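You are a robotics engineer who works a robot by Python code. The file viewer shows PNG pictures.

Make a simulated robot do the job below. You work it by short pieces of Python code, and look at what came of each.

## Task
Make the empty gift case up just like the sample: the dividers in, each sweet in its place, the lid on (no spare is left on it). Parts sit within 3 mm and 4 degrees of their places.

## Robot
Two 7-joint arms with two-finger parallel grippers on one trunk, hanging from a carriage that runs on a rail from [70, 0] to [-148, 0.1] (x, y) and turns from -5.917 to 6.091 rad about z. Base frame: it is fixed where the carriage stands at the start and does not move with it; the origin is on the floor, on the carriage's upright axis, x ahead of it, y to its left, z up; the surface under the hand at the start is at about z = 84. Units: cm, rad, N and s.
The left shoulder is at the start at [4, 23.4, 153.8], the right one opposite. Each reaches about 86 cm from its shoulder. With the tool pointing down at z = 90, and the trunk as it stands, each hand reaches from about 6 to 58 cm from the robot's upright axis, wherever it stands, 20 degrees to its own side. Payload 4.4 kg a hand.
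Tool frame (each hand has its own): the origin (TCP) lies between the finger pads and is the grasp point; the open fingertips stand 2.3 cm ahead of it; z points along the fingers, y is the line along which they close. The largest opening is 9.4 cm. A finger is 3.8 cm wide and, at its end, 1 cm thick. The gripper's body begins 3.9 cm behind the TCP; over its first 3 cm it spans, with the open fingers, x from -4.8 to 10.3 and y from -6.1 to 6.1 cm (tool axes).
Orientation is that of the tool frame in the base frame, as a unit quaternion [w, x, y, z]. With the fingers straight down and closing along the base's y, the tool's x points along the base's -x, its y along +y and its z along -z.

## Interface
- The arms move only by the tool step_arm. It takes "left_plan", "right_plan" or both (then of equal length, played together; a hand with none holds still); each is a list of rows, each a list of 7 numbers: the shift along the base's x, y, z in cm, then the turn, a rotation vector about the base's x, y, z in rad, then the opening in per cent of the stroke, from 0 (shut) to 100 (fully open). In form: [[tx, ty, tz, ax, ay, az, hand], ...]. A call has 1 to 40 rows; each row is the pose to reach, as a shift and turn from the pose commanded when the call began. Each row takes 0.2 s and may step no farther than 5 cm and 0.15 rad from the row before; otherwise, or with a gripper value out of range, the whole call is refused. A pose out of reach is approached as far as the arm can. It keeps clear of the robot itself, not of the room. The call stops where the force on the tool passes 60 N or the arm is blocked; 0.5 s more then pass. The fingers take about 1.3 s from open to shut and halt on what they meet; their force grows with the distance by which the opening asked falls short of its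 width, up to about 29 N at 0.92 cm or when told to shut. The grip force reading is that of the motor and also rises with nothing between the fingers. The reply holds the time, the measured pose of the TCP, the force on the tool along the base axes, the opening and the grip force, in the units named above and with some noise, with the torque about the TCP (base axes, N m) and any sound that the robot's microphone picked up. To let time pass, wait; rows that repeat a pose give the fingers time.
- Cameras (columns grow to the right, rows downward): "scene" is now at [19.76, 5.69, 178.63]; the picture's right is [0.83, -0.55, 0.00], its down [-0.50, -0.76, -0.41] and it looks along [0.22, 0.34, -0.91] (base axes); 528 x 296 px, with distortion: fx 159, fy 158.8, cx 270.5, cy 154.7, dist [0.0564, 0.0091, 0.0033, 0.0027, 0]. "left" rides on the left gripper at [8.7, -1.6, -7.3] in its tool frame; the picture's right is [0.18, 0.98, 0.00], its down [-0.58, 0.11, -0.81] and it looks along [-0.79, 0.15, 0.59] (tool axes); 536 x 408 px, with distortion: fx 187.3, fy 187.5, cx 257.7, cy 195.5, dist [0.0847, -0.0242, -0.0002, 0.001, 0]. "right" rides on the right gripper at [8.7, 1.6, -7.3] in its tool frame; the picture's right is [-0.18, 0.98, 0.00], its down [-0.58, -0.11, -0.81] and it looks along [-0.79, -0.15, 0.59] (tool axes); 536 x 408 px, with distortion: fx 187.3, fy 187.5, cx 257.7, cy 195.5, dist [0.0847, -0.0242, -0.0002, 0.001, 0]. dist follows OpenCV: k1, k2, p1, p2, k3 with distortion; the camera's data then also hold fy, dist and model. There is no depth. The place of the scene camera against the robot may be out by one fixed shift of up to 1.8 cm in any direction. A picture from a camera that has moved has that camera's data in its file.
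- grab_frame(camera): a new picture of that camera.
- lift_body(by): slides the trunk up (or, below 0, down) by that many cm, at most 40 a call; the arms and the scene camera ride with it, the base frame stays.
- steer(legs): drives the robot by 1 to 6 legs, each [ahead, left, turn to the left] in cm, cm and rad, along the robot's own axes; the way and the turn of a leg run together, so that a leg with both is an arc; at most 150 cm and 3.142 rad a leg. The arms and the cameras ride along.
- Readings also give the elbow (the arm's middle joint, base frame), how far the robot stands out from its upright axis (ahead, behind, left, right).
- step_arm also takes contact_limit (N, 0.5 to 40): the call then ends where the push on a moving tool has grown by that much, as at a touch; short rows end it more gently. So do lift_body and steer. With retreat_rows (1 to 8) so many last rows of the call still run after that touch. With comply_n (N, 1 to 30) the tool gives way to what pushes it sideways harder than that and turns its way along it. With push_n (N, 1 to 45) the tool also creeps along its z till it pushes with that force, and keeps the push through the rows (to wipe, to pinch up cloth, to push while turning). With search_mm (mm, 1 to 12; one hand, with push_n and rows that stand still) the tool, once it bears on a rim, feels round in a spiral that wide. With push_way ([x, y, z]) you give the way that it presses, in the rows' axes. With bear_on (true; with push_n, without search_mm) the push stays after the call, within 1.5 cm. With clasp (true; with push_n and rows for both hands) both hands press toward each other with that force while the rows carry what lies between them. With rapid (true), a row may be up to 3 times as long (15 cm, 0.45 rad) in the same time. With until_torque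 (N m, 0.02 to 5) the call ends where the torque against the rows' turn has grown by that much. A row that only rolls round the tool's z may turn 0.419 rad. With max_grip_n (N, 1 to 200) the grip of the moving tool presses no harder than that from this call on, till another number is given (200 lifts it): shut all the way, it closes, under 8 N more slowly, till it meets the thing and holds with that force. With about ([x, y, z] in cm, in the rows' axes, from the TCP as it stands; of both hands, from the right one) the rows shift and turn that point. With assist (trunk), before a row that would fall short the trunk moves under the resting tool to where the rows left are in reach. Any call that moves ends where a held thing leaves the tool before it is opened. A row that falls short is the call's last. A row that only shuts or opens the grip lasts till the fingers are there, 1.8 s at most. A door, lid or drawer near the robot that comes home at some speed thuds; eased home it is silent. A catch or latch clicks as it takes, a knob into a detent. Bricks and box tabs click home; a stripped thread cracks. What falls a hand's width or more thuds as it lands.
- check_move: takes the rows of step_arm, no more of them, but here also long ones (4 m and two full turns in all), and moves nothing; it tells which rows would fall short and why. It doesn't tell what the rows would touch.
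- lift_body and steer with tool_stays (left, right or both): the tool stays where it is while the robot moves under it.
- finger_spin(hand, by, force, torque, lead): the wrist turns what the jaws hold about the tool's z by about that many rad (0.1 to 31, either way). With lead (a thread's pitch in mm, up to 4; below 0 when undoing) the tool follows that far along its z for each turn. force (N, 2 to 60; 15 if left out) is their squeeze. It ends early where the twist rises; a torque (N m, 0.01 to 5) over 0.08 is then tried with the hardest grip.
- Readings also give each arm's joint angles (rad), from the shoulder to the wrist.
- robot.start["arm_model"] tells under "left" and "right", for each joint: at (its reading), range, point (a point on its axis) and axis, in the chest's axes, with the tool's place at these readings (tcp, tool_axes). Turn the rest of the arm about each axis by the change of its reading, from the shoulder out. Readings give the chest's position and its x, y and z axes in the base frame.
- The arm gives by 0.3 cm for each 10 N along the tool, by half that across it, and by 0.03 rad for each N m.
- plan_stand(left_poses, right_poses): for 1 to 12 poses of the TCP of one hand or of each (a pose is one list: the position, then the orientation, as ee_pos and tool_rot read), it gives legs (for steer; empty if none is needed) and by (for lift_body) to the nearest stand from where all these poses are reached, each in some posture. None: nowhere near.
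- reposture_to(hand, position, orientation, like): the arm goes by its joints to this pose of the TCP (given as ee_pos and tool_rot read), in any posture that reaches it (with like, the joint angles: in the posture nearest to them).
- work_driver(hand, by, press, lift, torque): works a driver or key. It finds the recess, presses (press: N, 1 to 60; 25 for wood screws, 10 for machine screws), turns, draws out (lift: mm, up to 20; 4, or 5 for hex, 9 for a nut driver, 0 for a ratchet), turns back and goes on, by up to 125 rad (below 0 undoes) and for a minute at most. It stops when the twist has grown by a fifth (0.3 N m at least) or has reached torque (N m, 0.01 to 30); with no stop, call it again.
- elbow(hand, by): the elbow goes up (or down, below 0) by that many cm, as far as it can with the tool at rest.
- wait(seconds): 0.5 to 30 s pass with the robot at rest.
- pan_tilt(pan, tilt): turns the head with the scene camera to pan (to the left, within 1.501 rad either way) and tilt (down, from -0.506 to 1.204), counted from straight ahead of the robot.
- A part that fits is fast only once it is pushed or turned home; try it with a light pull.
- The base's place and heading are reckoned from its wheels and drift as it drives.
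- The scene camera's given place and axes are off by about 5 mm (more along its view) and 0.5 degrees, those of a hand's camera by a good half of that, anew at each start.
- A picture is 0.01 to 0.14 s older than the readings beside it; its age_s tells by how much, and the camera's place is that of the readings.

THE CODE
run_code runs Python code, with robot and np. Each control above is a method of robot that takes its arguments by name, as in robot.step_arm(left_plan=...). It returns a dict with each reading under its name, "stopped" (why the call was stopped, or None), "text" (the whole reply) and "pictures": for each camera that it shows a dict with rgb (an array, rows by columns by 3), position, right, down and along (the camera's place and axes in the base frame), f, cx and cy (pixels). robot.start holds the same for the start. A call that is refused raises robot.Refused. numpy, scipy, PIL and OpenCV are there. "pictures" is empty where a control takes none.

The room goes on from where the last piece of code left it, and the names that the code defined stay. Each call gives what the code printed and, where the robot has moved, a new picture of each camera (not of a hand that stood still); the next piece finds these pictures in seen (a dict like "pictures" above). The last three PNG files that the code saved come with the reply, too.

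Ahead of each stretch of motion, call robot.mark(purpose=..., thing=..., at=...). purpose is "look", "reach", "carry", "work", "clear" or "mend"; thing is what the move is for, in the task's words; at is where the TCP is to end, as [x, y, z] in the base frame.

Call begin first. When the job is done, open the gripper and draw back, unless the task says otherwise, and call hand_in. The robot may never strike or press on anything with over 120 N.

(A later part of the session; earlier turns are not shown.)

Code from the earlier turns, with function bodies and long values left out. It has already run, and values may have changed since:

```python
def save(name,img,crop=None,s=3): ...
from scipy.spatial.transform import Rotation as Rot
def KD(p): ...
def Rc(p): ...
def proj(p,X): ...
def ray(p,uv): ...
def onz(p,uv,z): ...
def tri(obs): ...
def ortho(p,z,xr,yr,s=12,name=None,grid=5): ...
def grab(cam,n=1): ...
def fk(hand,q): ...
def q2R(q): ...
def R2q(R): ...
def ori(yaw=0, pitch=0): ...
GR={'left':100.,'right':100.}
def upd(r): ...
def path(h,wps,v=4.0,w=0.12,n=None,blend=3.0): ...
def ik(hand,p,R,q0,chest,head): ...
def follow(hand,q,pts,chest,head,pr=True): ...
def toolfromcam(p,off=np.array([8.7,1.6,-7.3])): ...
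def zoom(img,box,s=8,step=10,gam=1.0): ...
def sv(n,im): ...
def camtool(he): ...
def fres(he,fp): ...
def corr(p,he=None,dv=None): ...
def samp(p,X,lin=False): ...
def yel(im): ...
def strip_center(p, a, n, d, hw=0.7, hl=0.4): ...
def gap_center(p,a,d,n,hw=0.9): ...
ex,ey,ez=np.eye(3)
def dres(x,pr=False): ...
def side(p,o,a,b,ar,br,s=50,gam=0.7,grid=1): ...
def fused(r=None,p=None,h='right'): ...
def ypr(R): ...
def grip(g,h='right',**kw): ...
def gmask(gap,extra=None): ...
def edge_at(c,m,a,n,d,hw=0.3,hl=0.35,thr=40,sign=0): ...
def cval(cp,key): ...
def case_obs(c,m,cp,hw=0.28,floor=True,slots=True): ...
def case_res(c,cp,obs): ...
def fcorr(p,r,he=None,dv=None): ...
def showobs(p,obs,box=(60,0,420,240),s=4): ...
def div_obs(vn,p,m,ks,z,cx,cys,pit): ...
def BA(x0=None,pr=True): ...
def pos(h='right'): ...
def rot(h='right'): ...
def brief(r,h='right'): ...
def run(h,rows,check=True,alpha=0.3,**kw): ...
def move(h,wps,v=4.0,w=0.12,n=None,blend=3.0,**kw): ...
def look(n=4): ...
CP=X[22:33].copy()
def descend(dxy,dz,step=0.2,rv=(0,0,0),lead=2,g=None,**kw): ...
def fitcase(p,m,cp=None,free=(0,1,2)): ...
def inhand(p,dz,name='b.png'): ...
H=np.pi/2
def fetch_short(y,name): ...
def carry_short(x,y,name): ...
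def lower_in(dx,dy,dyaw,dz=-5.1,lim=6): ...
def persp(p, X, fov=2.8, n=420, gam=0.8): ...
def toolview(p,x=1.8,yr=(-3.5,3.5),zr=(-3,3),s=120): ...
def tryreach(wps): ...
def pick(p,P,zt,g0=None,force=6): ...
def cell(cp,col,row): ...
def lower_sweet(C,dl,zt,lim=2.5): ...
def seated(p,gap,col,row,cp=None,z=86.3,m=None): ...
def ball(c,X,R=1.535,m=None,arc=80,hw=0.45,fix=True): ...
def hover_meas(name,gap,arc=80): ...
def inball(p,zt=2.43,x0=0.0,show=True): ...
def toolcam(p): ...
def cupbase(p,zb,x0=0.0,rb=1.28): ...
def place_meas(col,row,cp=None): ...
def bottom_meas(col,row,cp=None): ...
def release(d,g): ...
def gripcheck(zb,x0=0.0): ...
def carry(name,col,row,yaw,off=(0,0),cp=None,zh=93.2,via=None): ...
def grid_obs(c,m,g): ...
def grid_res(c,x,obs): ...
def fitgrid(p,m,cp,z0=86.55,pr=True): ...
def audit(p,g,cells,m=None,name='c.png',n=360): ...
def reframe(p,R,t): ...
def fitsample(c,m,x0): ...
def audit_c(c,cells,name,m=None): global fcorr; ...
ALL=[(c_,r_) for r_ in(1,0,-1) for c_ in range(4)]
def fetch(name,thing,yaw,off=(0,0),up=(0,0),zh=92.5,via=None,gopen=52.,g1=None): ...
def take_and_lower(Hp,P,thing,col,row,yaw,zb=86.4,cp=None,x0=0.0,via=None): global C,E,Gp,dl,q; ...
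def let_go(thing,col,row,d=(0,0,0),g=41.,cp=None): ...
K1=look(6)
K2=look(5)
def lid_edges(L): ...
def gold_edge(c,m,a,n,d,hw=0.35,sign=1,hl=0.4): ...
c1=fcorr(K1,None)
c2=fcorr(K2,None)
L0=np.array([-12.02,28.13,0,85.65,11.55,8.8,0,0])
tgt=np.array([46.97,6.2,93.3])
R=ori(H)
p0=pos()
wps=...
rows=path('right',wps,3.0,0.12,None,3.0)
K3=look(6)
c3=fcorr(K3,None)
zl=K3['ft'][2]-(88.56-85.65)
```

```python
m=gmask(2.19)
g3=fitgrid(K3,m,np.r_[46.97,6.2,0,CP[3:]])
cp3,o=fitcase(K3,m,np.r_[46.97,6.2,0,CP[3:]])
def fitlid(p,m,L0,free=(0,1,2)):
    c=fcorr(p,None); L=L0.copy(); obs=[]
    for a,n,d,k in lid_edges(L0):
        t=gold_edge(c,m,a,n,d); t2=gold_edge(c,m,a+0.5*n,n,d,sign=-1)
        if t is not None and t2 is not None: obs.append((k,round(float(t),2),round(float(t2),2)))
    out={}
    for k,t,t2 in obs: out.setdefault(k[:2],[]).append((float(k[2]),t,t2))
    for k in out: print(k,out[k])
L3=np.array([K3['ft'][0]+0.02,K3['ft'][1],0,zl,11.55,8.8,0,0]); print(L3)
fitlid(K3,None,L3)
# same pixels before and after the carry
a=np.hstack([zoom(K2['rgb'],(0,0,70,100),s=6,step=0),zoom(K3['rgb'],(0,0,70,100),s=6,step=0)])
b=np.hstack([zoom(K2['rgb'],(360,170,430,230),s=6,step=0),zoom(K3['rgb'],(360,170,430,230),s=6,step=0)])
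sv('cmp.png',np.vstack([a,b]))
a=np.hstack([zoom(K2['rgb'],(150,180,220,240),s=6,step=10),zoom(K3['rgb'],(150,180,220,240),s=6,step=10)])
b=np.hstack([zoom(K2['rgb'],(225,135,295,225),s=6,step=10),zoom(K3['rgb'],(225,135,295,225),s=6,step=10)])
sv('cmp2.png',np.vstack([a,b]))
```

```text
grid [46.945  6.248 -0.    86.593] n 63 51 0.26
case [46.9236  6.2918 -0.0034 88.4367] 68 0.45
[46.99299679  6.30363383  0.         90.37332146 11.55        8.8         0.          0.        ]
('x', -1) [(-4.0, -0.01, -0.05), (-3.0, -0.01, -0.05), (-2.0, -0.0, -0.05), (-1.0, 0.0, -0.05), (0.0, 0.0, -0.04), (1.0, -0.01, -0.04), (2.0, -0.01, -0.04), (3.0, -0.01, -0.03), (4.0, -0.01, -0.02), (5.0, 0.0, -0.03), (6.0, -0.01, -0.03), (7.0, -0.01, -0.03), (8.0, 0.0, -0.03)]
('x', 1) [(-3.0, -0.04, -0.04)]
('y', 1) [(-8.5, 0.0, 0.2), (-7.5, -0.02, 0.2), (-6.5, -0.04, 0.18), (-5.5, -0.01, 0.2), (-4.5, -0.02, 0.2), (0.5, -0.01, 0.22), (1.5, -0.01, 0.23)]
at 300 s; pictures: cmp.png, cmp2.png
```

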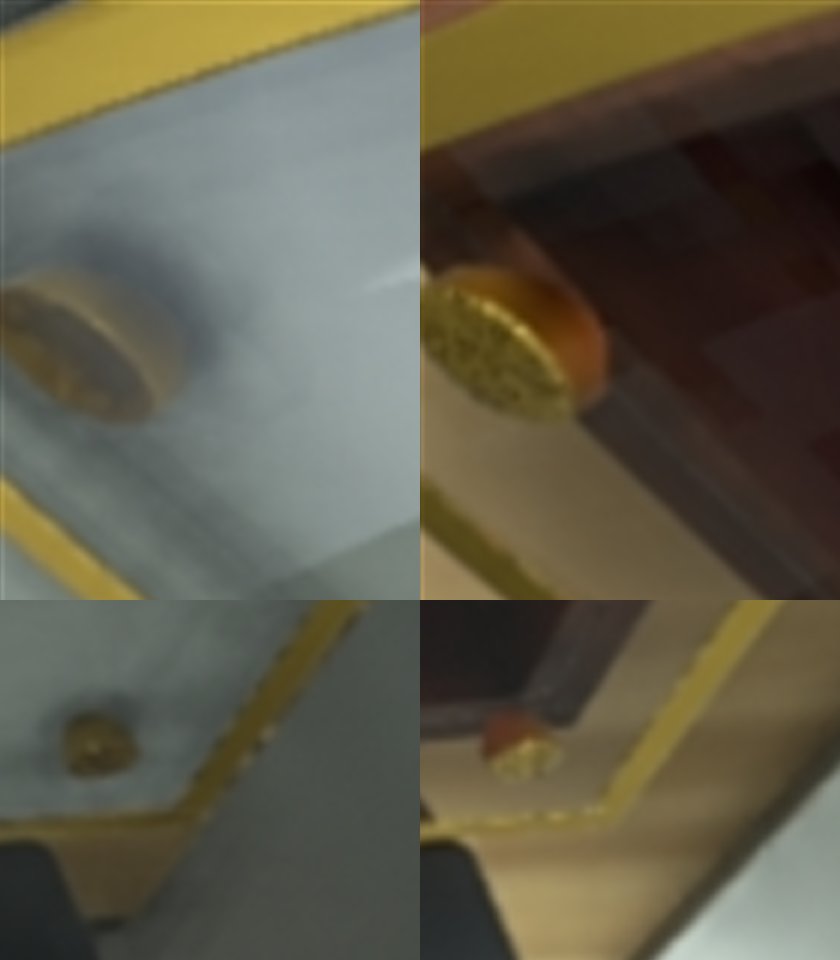

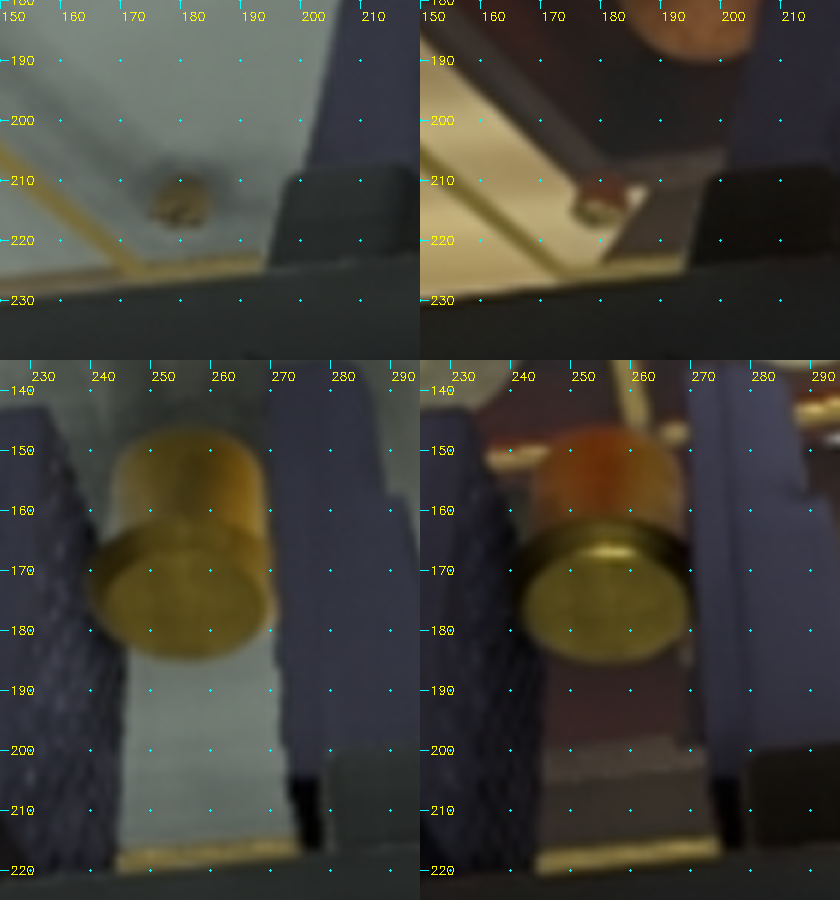

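```python
robot.mark(purpose='carry',thing='lid',at=[46.94,6.27,91.6])
r=descend((-0.04,-0.03),-2.2,0.2,rv=(0,0,-0.002),contact_limit=5)
print(r['text'][:900])
K4=look(6); c4=fcorr(K4,None); print(K4['ft'],ypr(K4['fR']))
zl=K4['ft'][2]-(88.56-85.65); print(zl)
sv('o4l.png',side(c4,(0,0,zl),ex,ey,(33,61),(-6,18),s=40))
g4=fitgrid(K4,m,np.r_[46.95,6.25,0,CP[3:]])
```

```text
t 302.2 stop stopped in row 11 (right hand): the force on the tool changed by as much as was asked; the commanded pose now lies on the row's line, as far along as the tool got pos [46.85  6.14 91.55] ypr [ 1.5737 -0.0004 -0.0006] F [0.5, 0.3, -0.7] M [-0.01, 0.0, 0.04] gap 2.19 gf 22.3 elb [49.07, -13.61, 133.77] q [ 0.19  1.26 -1.18  1.66  0.96 -0.71  0.23] cz 147.52
   > stopped in row 11 (right hand): the force on the tool changed by as much as was asked; the commanded pose now lies on the row's line, as far along as the tool got
t: 302.2
left_ee_pos: [-39.06, 24.02, 101.95]
left_tool_rot: [0.0, -0.564, 0.826, 0.001]
left_wrist_force: [-0.5, 0.3, -1.3]
left_moment: [0.0, -0.03, -0.01]
left_finger_gap: 9.41
left_gripper_force: 0.1
left_joint angles: [-0.908, 0.394, 0.291, 2.342, 0.473, -1.475, 0.079]
left_elbow: [-51.37, -5.34, 123.78]
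right_ee_pos: [47.09, 6.08, 91.53]
right_tool_rot: [0.0, 0.708, -0.706, 0.0]
right_wrist_force: [0.5, 0.3, -0.7]
right_moment: [-0.01, 0.0, 0.04]
right_finger_gap: 2.19
right_gripper_force: 22.3
right_joint angles: [0.194, 1.257, -1.18, 1.658, 0.962, -0.707, 0.227]
right_elbow: [49.07, -13.61, 133.77]
right joints allow a turn about the tool's z of: [5.585, -3.316]
trunk travel left (down, up): [-61.3, 15.7]
robot x, y, heading: [-7.54, -0.12, 1.202]
stands out: [31.6, 28.2, 45.8, 65.1]
chest position: [-8.26, -0.05, 147.52]
chest axes: [[0.3635, 0.9316, 0.0], [-0.9316, 0.3635, 0.00
[46.88724993  6.18990405 91.58421205] [ 1.5737 -0.0001 -0.0005]
88.67421204755657
grid [46.921  6.178  0.    86.518] n 59 36 0.24
at 302 s; pictures: scene, right, o4l.png
```

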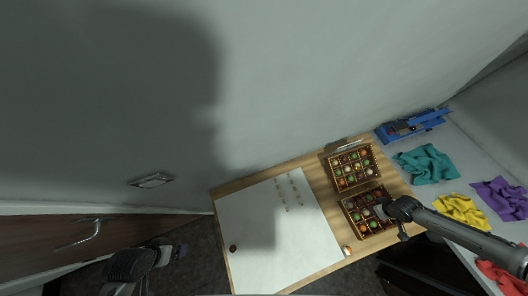

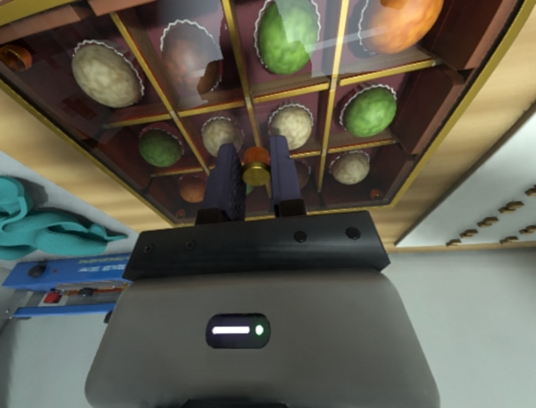

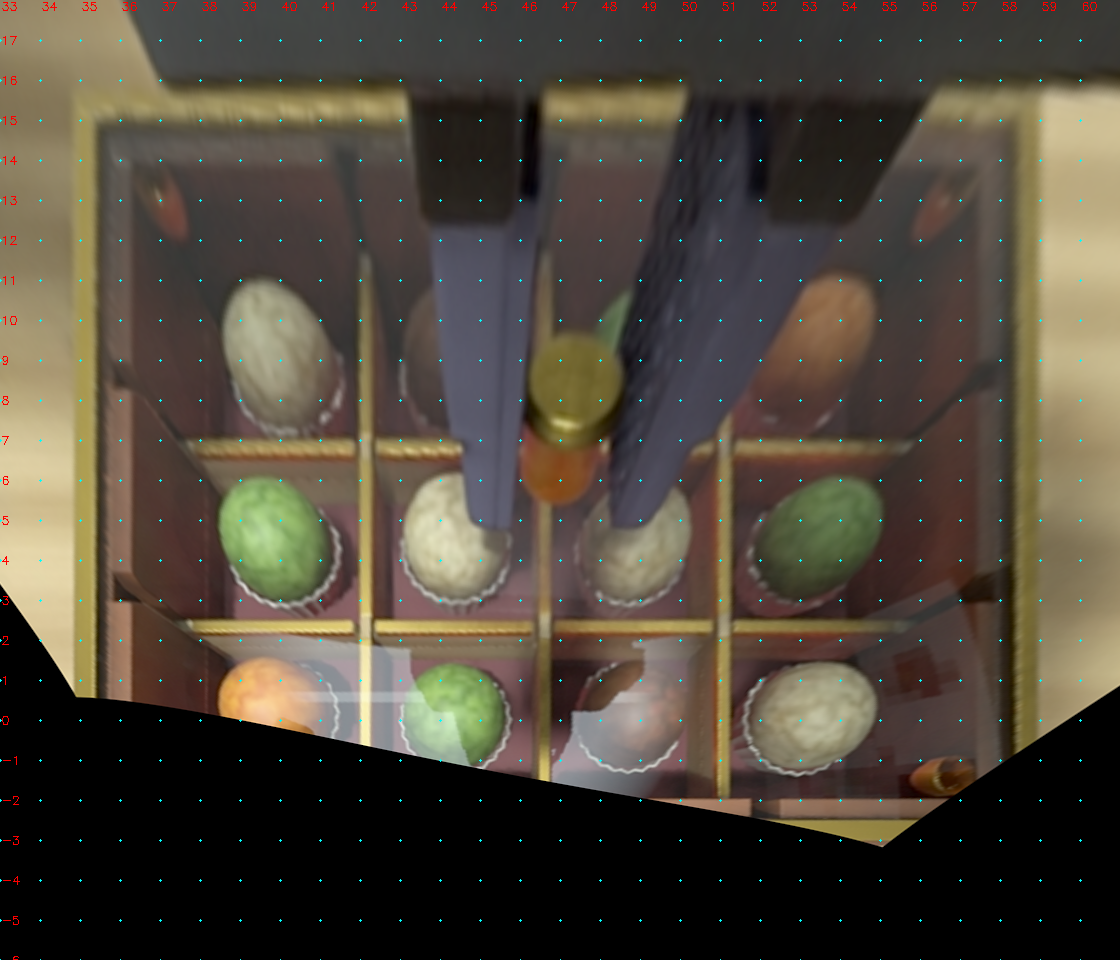

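```python
robot.mark(purpose='work',thing='lid',at=[46.9,6.19,91.5])
r=descend((0,0),-0.8,0.1,contact_limit=16)
print([l for l in r['text'].split('\n') if 'sound' in l.lower() or 'click' in l.lower() or 'heard' in l.lower()])
K5=look(6); c5=fcorr(K5,None); print(K5['ft'],ypr(K5['fR']))
zl=K5['ft'][2]-(88.56-85.65); print(zl)
g5=fitgrid(K5,m,np.r_[46.92,6.2,0,CP[3:]])
a=np.hstack([zoom(K4['rgb'],(0,0,70,100),s=6,step=0),zoom(K5['rgb'],(0,0,70,100),s=6,step=0)])
b=np.hstack([zoom(K4['rgb'],(360,170,430,230),s=6,step=0),zoom(K5['rgb'],(360,170,430,230),s=6,step=0)])
sv('cmp.png',np.vstack([a,b]))
```

```text
t 304.2 stop stopped in row 7 (right hand): the force on the tool changed by as much as was asked; the commanded pose now lies on the row's line, as far along as the tool got pos [46.82  6.16 91.5 ] ypr [ 1.5744 -0.0009 -0.0003] F [-0.4, -0.4, -0.5] M [0.0, 0.11, 0.04] gap 2.19 gf 21.7 elb [48.92, -13.72, 133.77] q [ 0.19  1.25 -1.18  1.66  0.96 -0.71  0.23] cz 147.51
   > stopped in row 7 (right hand): the force on the tool changed by as much as was asked; the commanded pose now lies on the row's line, as far along as the tool got
[]
[46.86948373  6.20856863 91.5443545 ] [ 1.5742 -0.0004 -0.0003]
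88.6343544994215
grid [46.901  6.16   0.    86.542] n 59 27 0.18
at 304 s; pictures: scene, cmp.png
```

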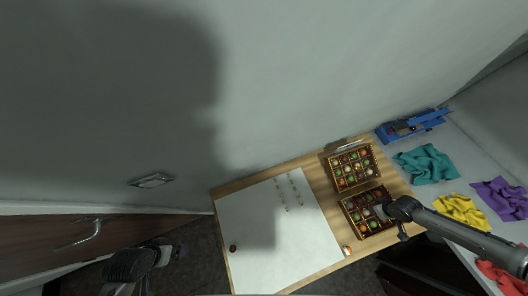

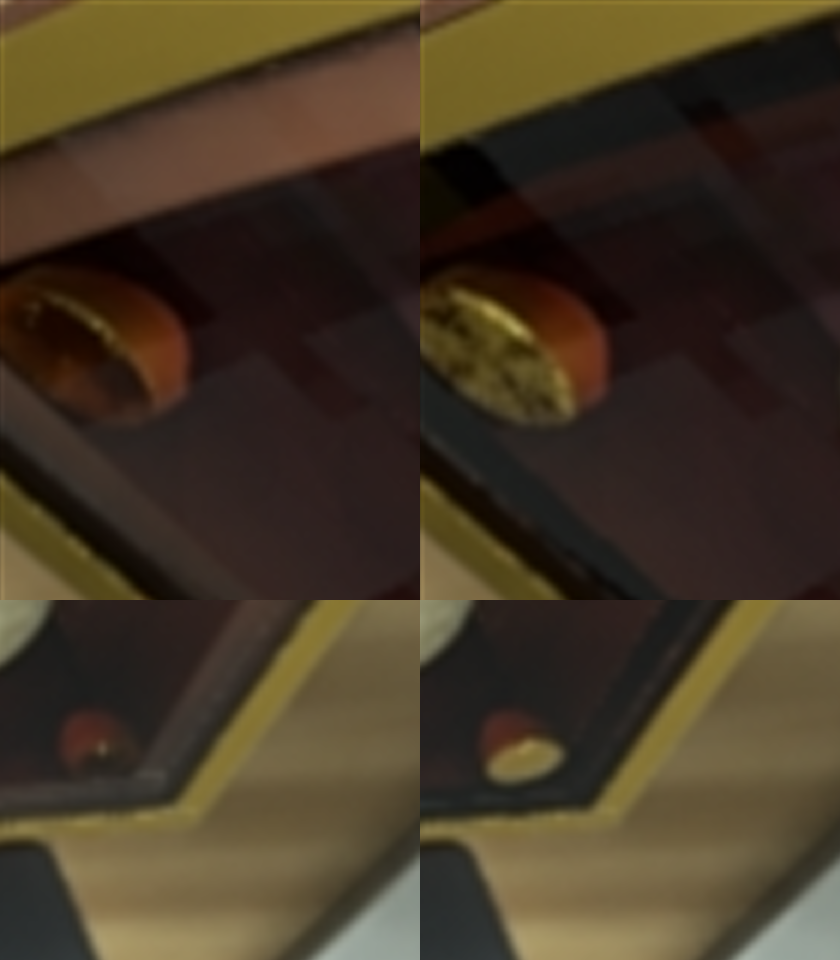

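```python
robot.mark(purpose='clear',thing='lid',at=[46.9,6.2,103.5])
rows=[[0,0,0,0,0,0,42.]]+[[0,0,z,0,0,0,g] for z,g in[(0.8,55.),(2.6,70.),(5.2,85.),(8.0,100.),(10.4,100.),(11.7,100.),(12,100.)]]
r=run('right',[[float(a) for a in x] for x in rows],max_grip_n=200)
K6=look(8); c6=fcorr(K6,None); print(K6['ft'],ypr(K6['fR']))
m6=gmask(9.4)
g6=fitgrid(K6,m6,np.r_[46.92,6.2,0,CP[3:]])
zl=g6[3]+1.87+0.26
sv('o6l.png',side(c6,(0,0,zl),ex,ey,(33,61),(-6,18),s=40))
L6=np.array([g6[0],g6[1],g6[2],zl,11.55,8.8,0,0]); fitlid(K6,m6,L6)
```

```text
t 306.5 stop None pos [ 46.76   6.32 103.61] ypr [ 1.5693 -0.004  -0.0016] F [0.2, -0.5, -0.7] M [-0.01, 0.02, 0.0] gap 9.41 gf 0.0 elb [50.8, -16.12, 143.18] q [ 0.22  1.52 -1.11  1.99  1.05 -0.81  0.3 ] cz 147.52
[ 46.77681866   6.30659485 103.61871227] [ 1.569  -0.0027 -0.0013]
grid [46.823  6.22   0.001 86.688] n 72 46 0.13
('x', -1) [(-2.0, -0.08, -0.11), (-1.0, -0.09, -0.11), (0.0, -0.09, -0.11), (1.0, -0.11, -0.1), (2.0, -0.11, -0.12), (3.0, -0.11, -0.11), (4.0, -0.11, -0.1), (5.0, -0.12, -0.1), (6.0, -0.13, -0.11)]
('x', 1) [(-7.0, -0.23, -0.25), (-6.0, -0.23, -0.21), (-5.0, -0.22, -0.21), (-4.0, -0.22, -0.2), (-3.0, -0.22, -0.19), (-2.0, -0.21, -0.18), (-1.0, -0.23, -0.17), (0.0, -0.21, -0.15), (1.0, -0.21, -0.16), (2.0, -0.21, -0.14), (3.0, -0.2, -0.13), (4.0, -0.19, -0.11), (5.0, -0.19, -0.11), (6.0, -0.19, -0.1), (7.0, -0.18, -0.07), (8.0, -0.17, -0.06)]
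('y', 1) [(-6.5, -0.09, 0.08), (-5.5, -0.09, 0.09), (-4.5, -0.09, 0.09), (-3.5, -0.11, 0.09), (-2.5, -0.12, 0.1), (-1.5, -0.12, 0.09), (-0.5, -0.13, 0.08), (0.5, -0.11, 0.09), (1.5, -0.09, 0.1), (2.5, -0.1, 0.14), (3.5, -0.11, 0.17), (4.5, -0.13, 0.13), (5.5, -0.1, 0.12), (6.5, -0.1, 0.11), (7.5, -0.1, 0.11), (8.5, -0.11, 0.11), (9.5, -0.12, 0.09), (10.5, -0.1, 0.09)]
at 307 s; pictures: scene, right, o6l.png
```

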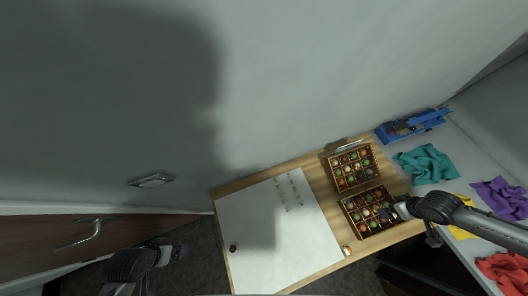

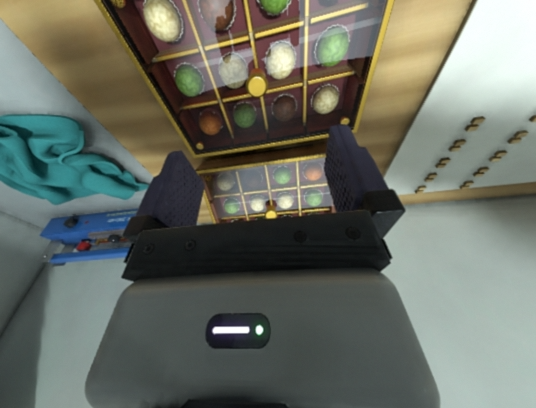

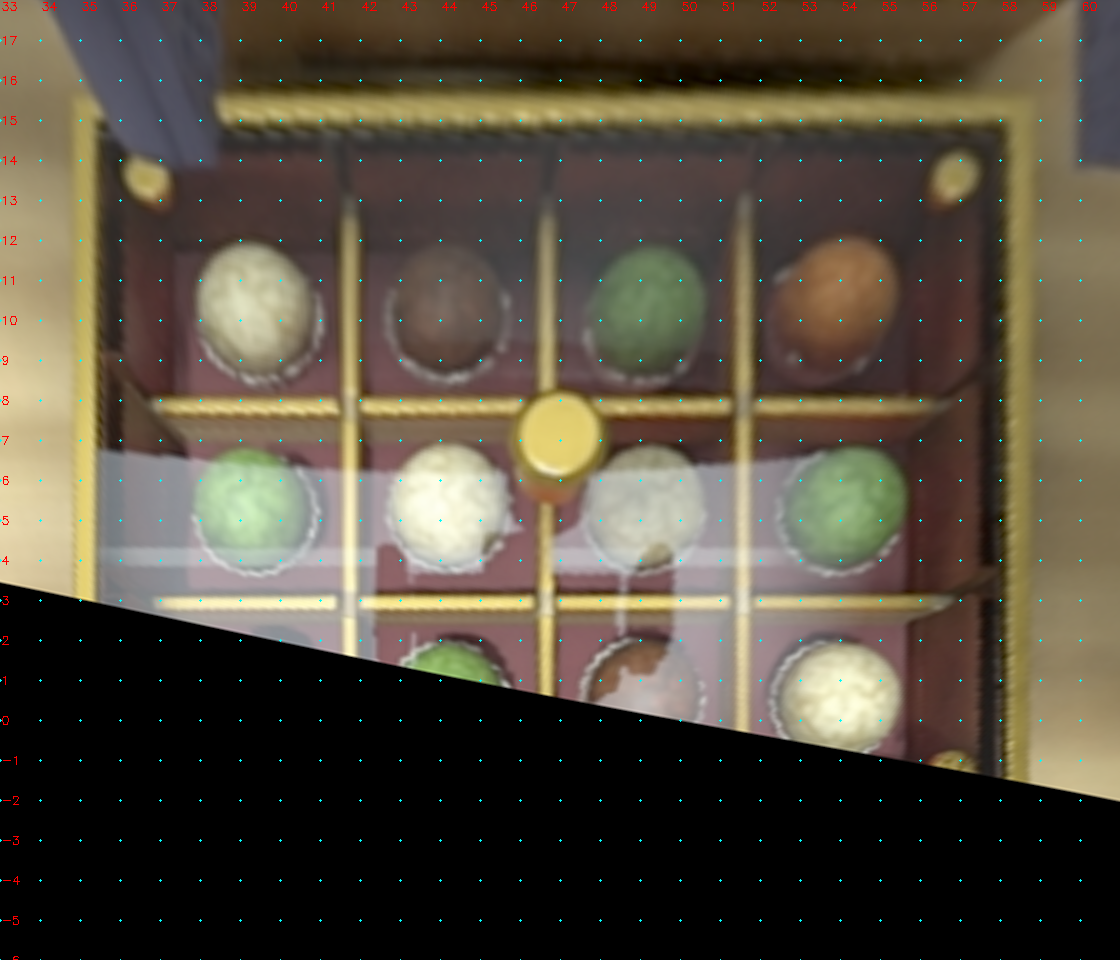

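```python
S=grab('scene',10)
sv('fin_scene.png',zoom(S['rgb'],(305,125,425,265),s=7,step=0,gam=0.75))
S0=robot.start['pictures']['scene']
sv('fin_hand.png',zoom(K6['rgb'],(90,0,410,235),s=3.5,step=0,gam=0.8))
try:
    audit(K6,g6,ALL,m6)
except Exception as e: print('audit',e)
```

```text
(0, 1) off [ 0.13 -0.  ] n 29 err 0.008 view [ -6.  15. -25.]
(1, 1) off [ 0.   -0.03] n 28 err 0.017 view [ -1.  15. -25.]
(2, 1) off [ 0.1  -0.12] n 30 err 0.013 view [  5.  15. -25.]
(3, 1) off [-0.13  0.13] n 29 err 0.008 view [ 10.  15. -25.]
(0, 0) off [ 0.03 -0.11] n 24 err 0.031 view [ -6.   9. -25.]
(1, 0) off [0.02 0.04] n 29 err 0.02 view [ -1.   9. -25.]
(2, 0) off [0.05 0.  ] n 29 err 0.018 view [  5.   9. -25.]
(3, 0) off [ 0.12 -0.06] n 27 err 0.011 view [ 10.   9. -25.]
(2, -1) off [-0.01  0.15] n 19 err 0.032 view [  5.   4. -25.]
(3, -1) off [-0.04  0.04] n 23 err 0.015 view [ 10.   4. -25.]
at 307 s; pictures: fin_scene.png, fin_hand.png, c.png
```

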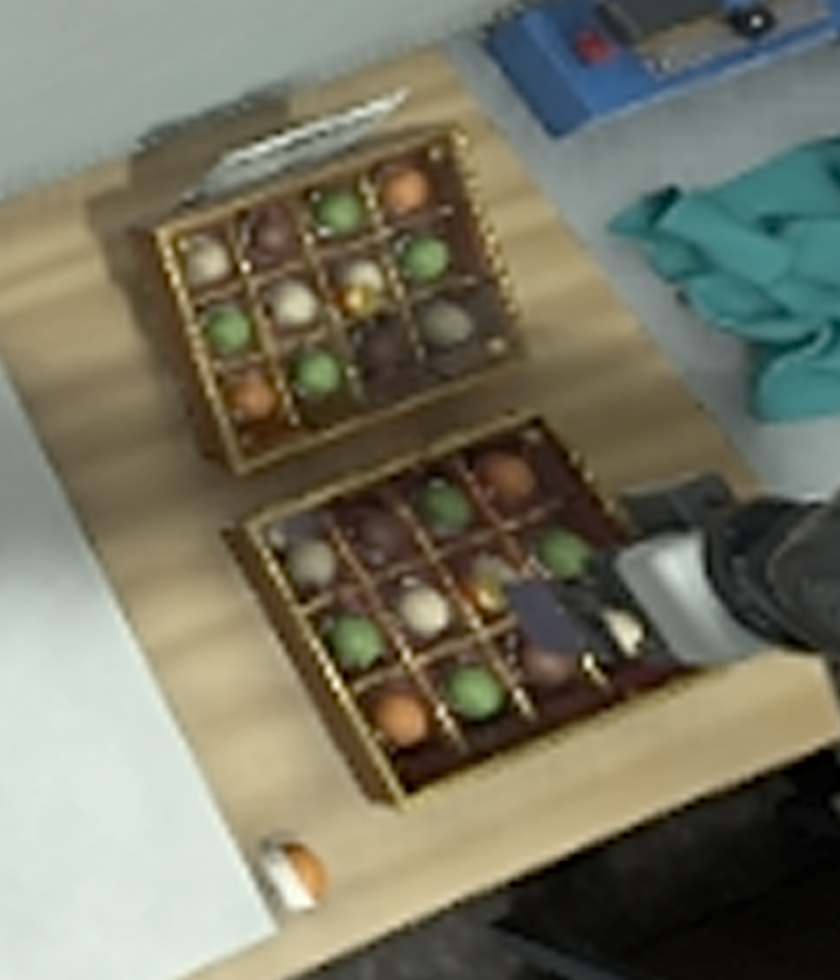

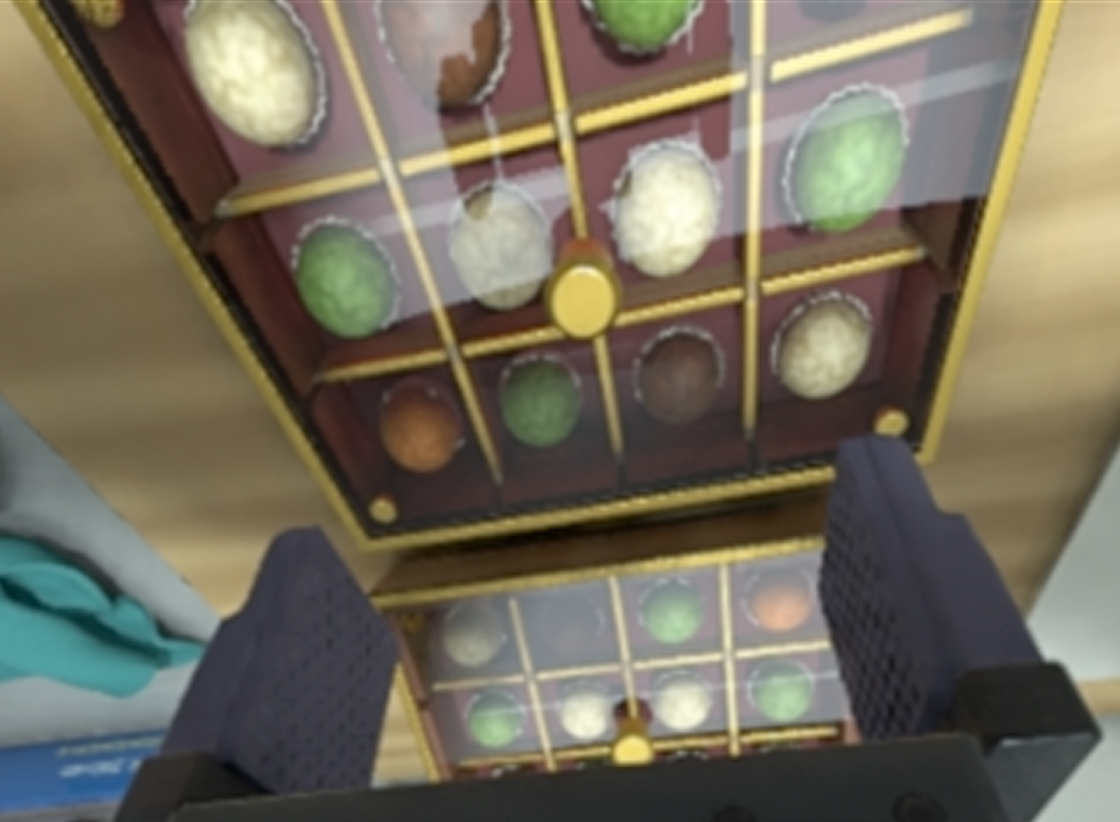

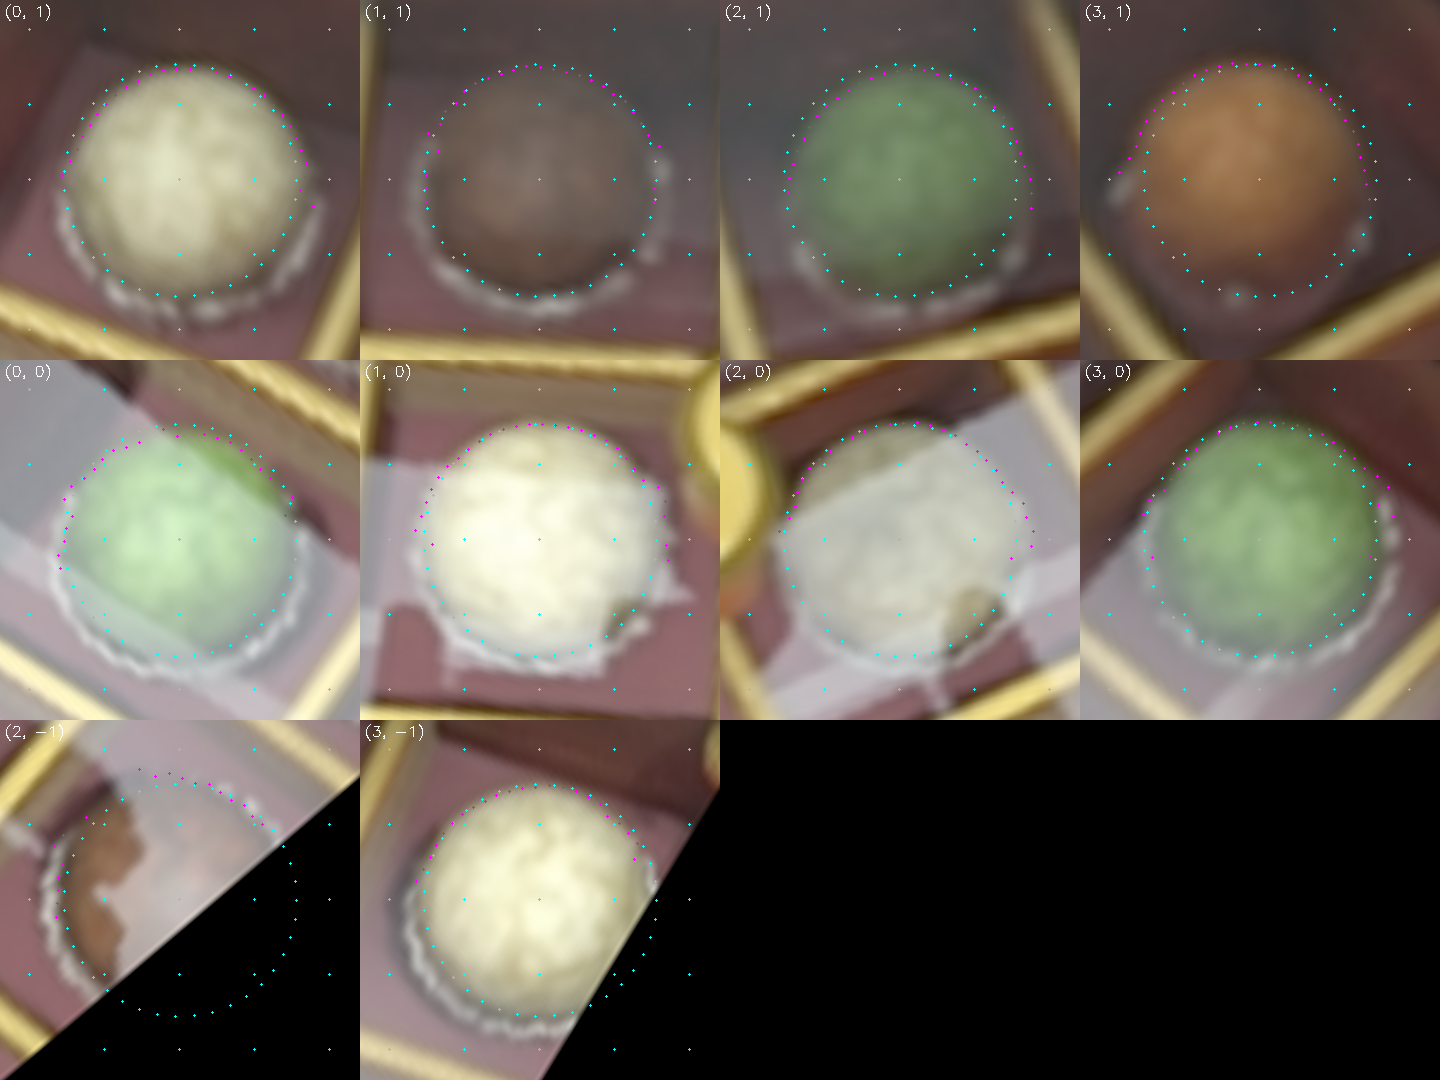

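Request:
hand_in()

```text
Handed in.
```

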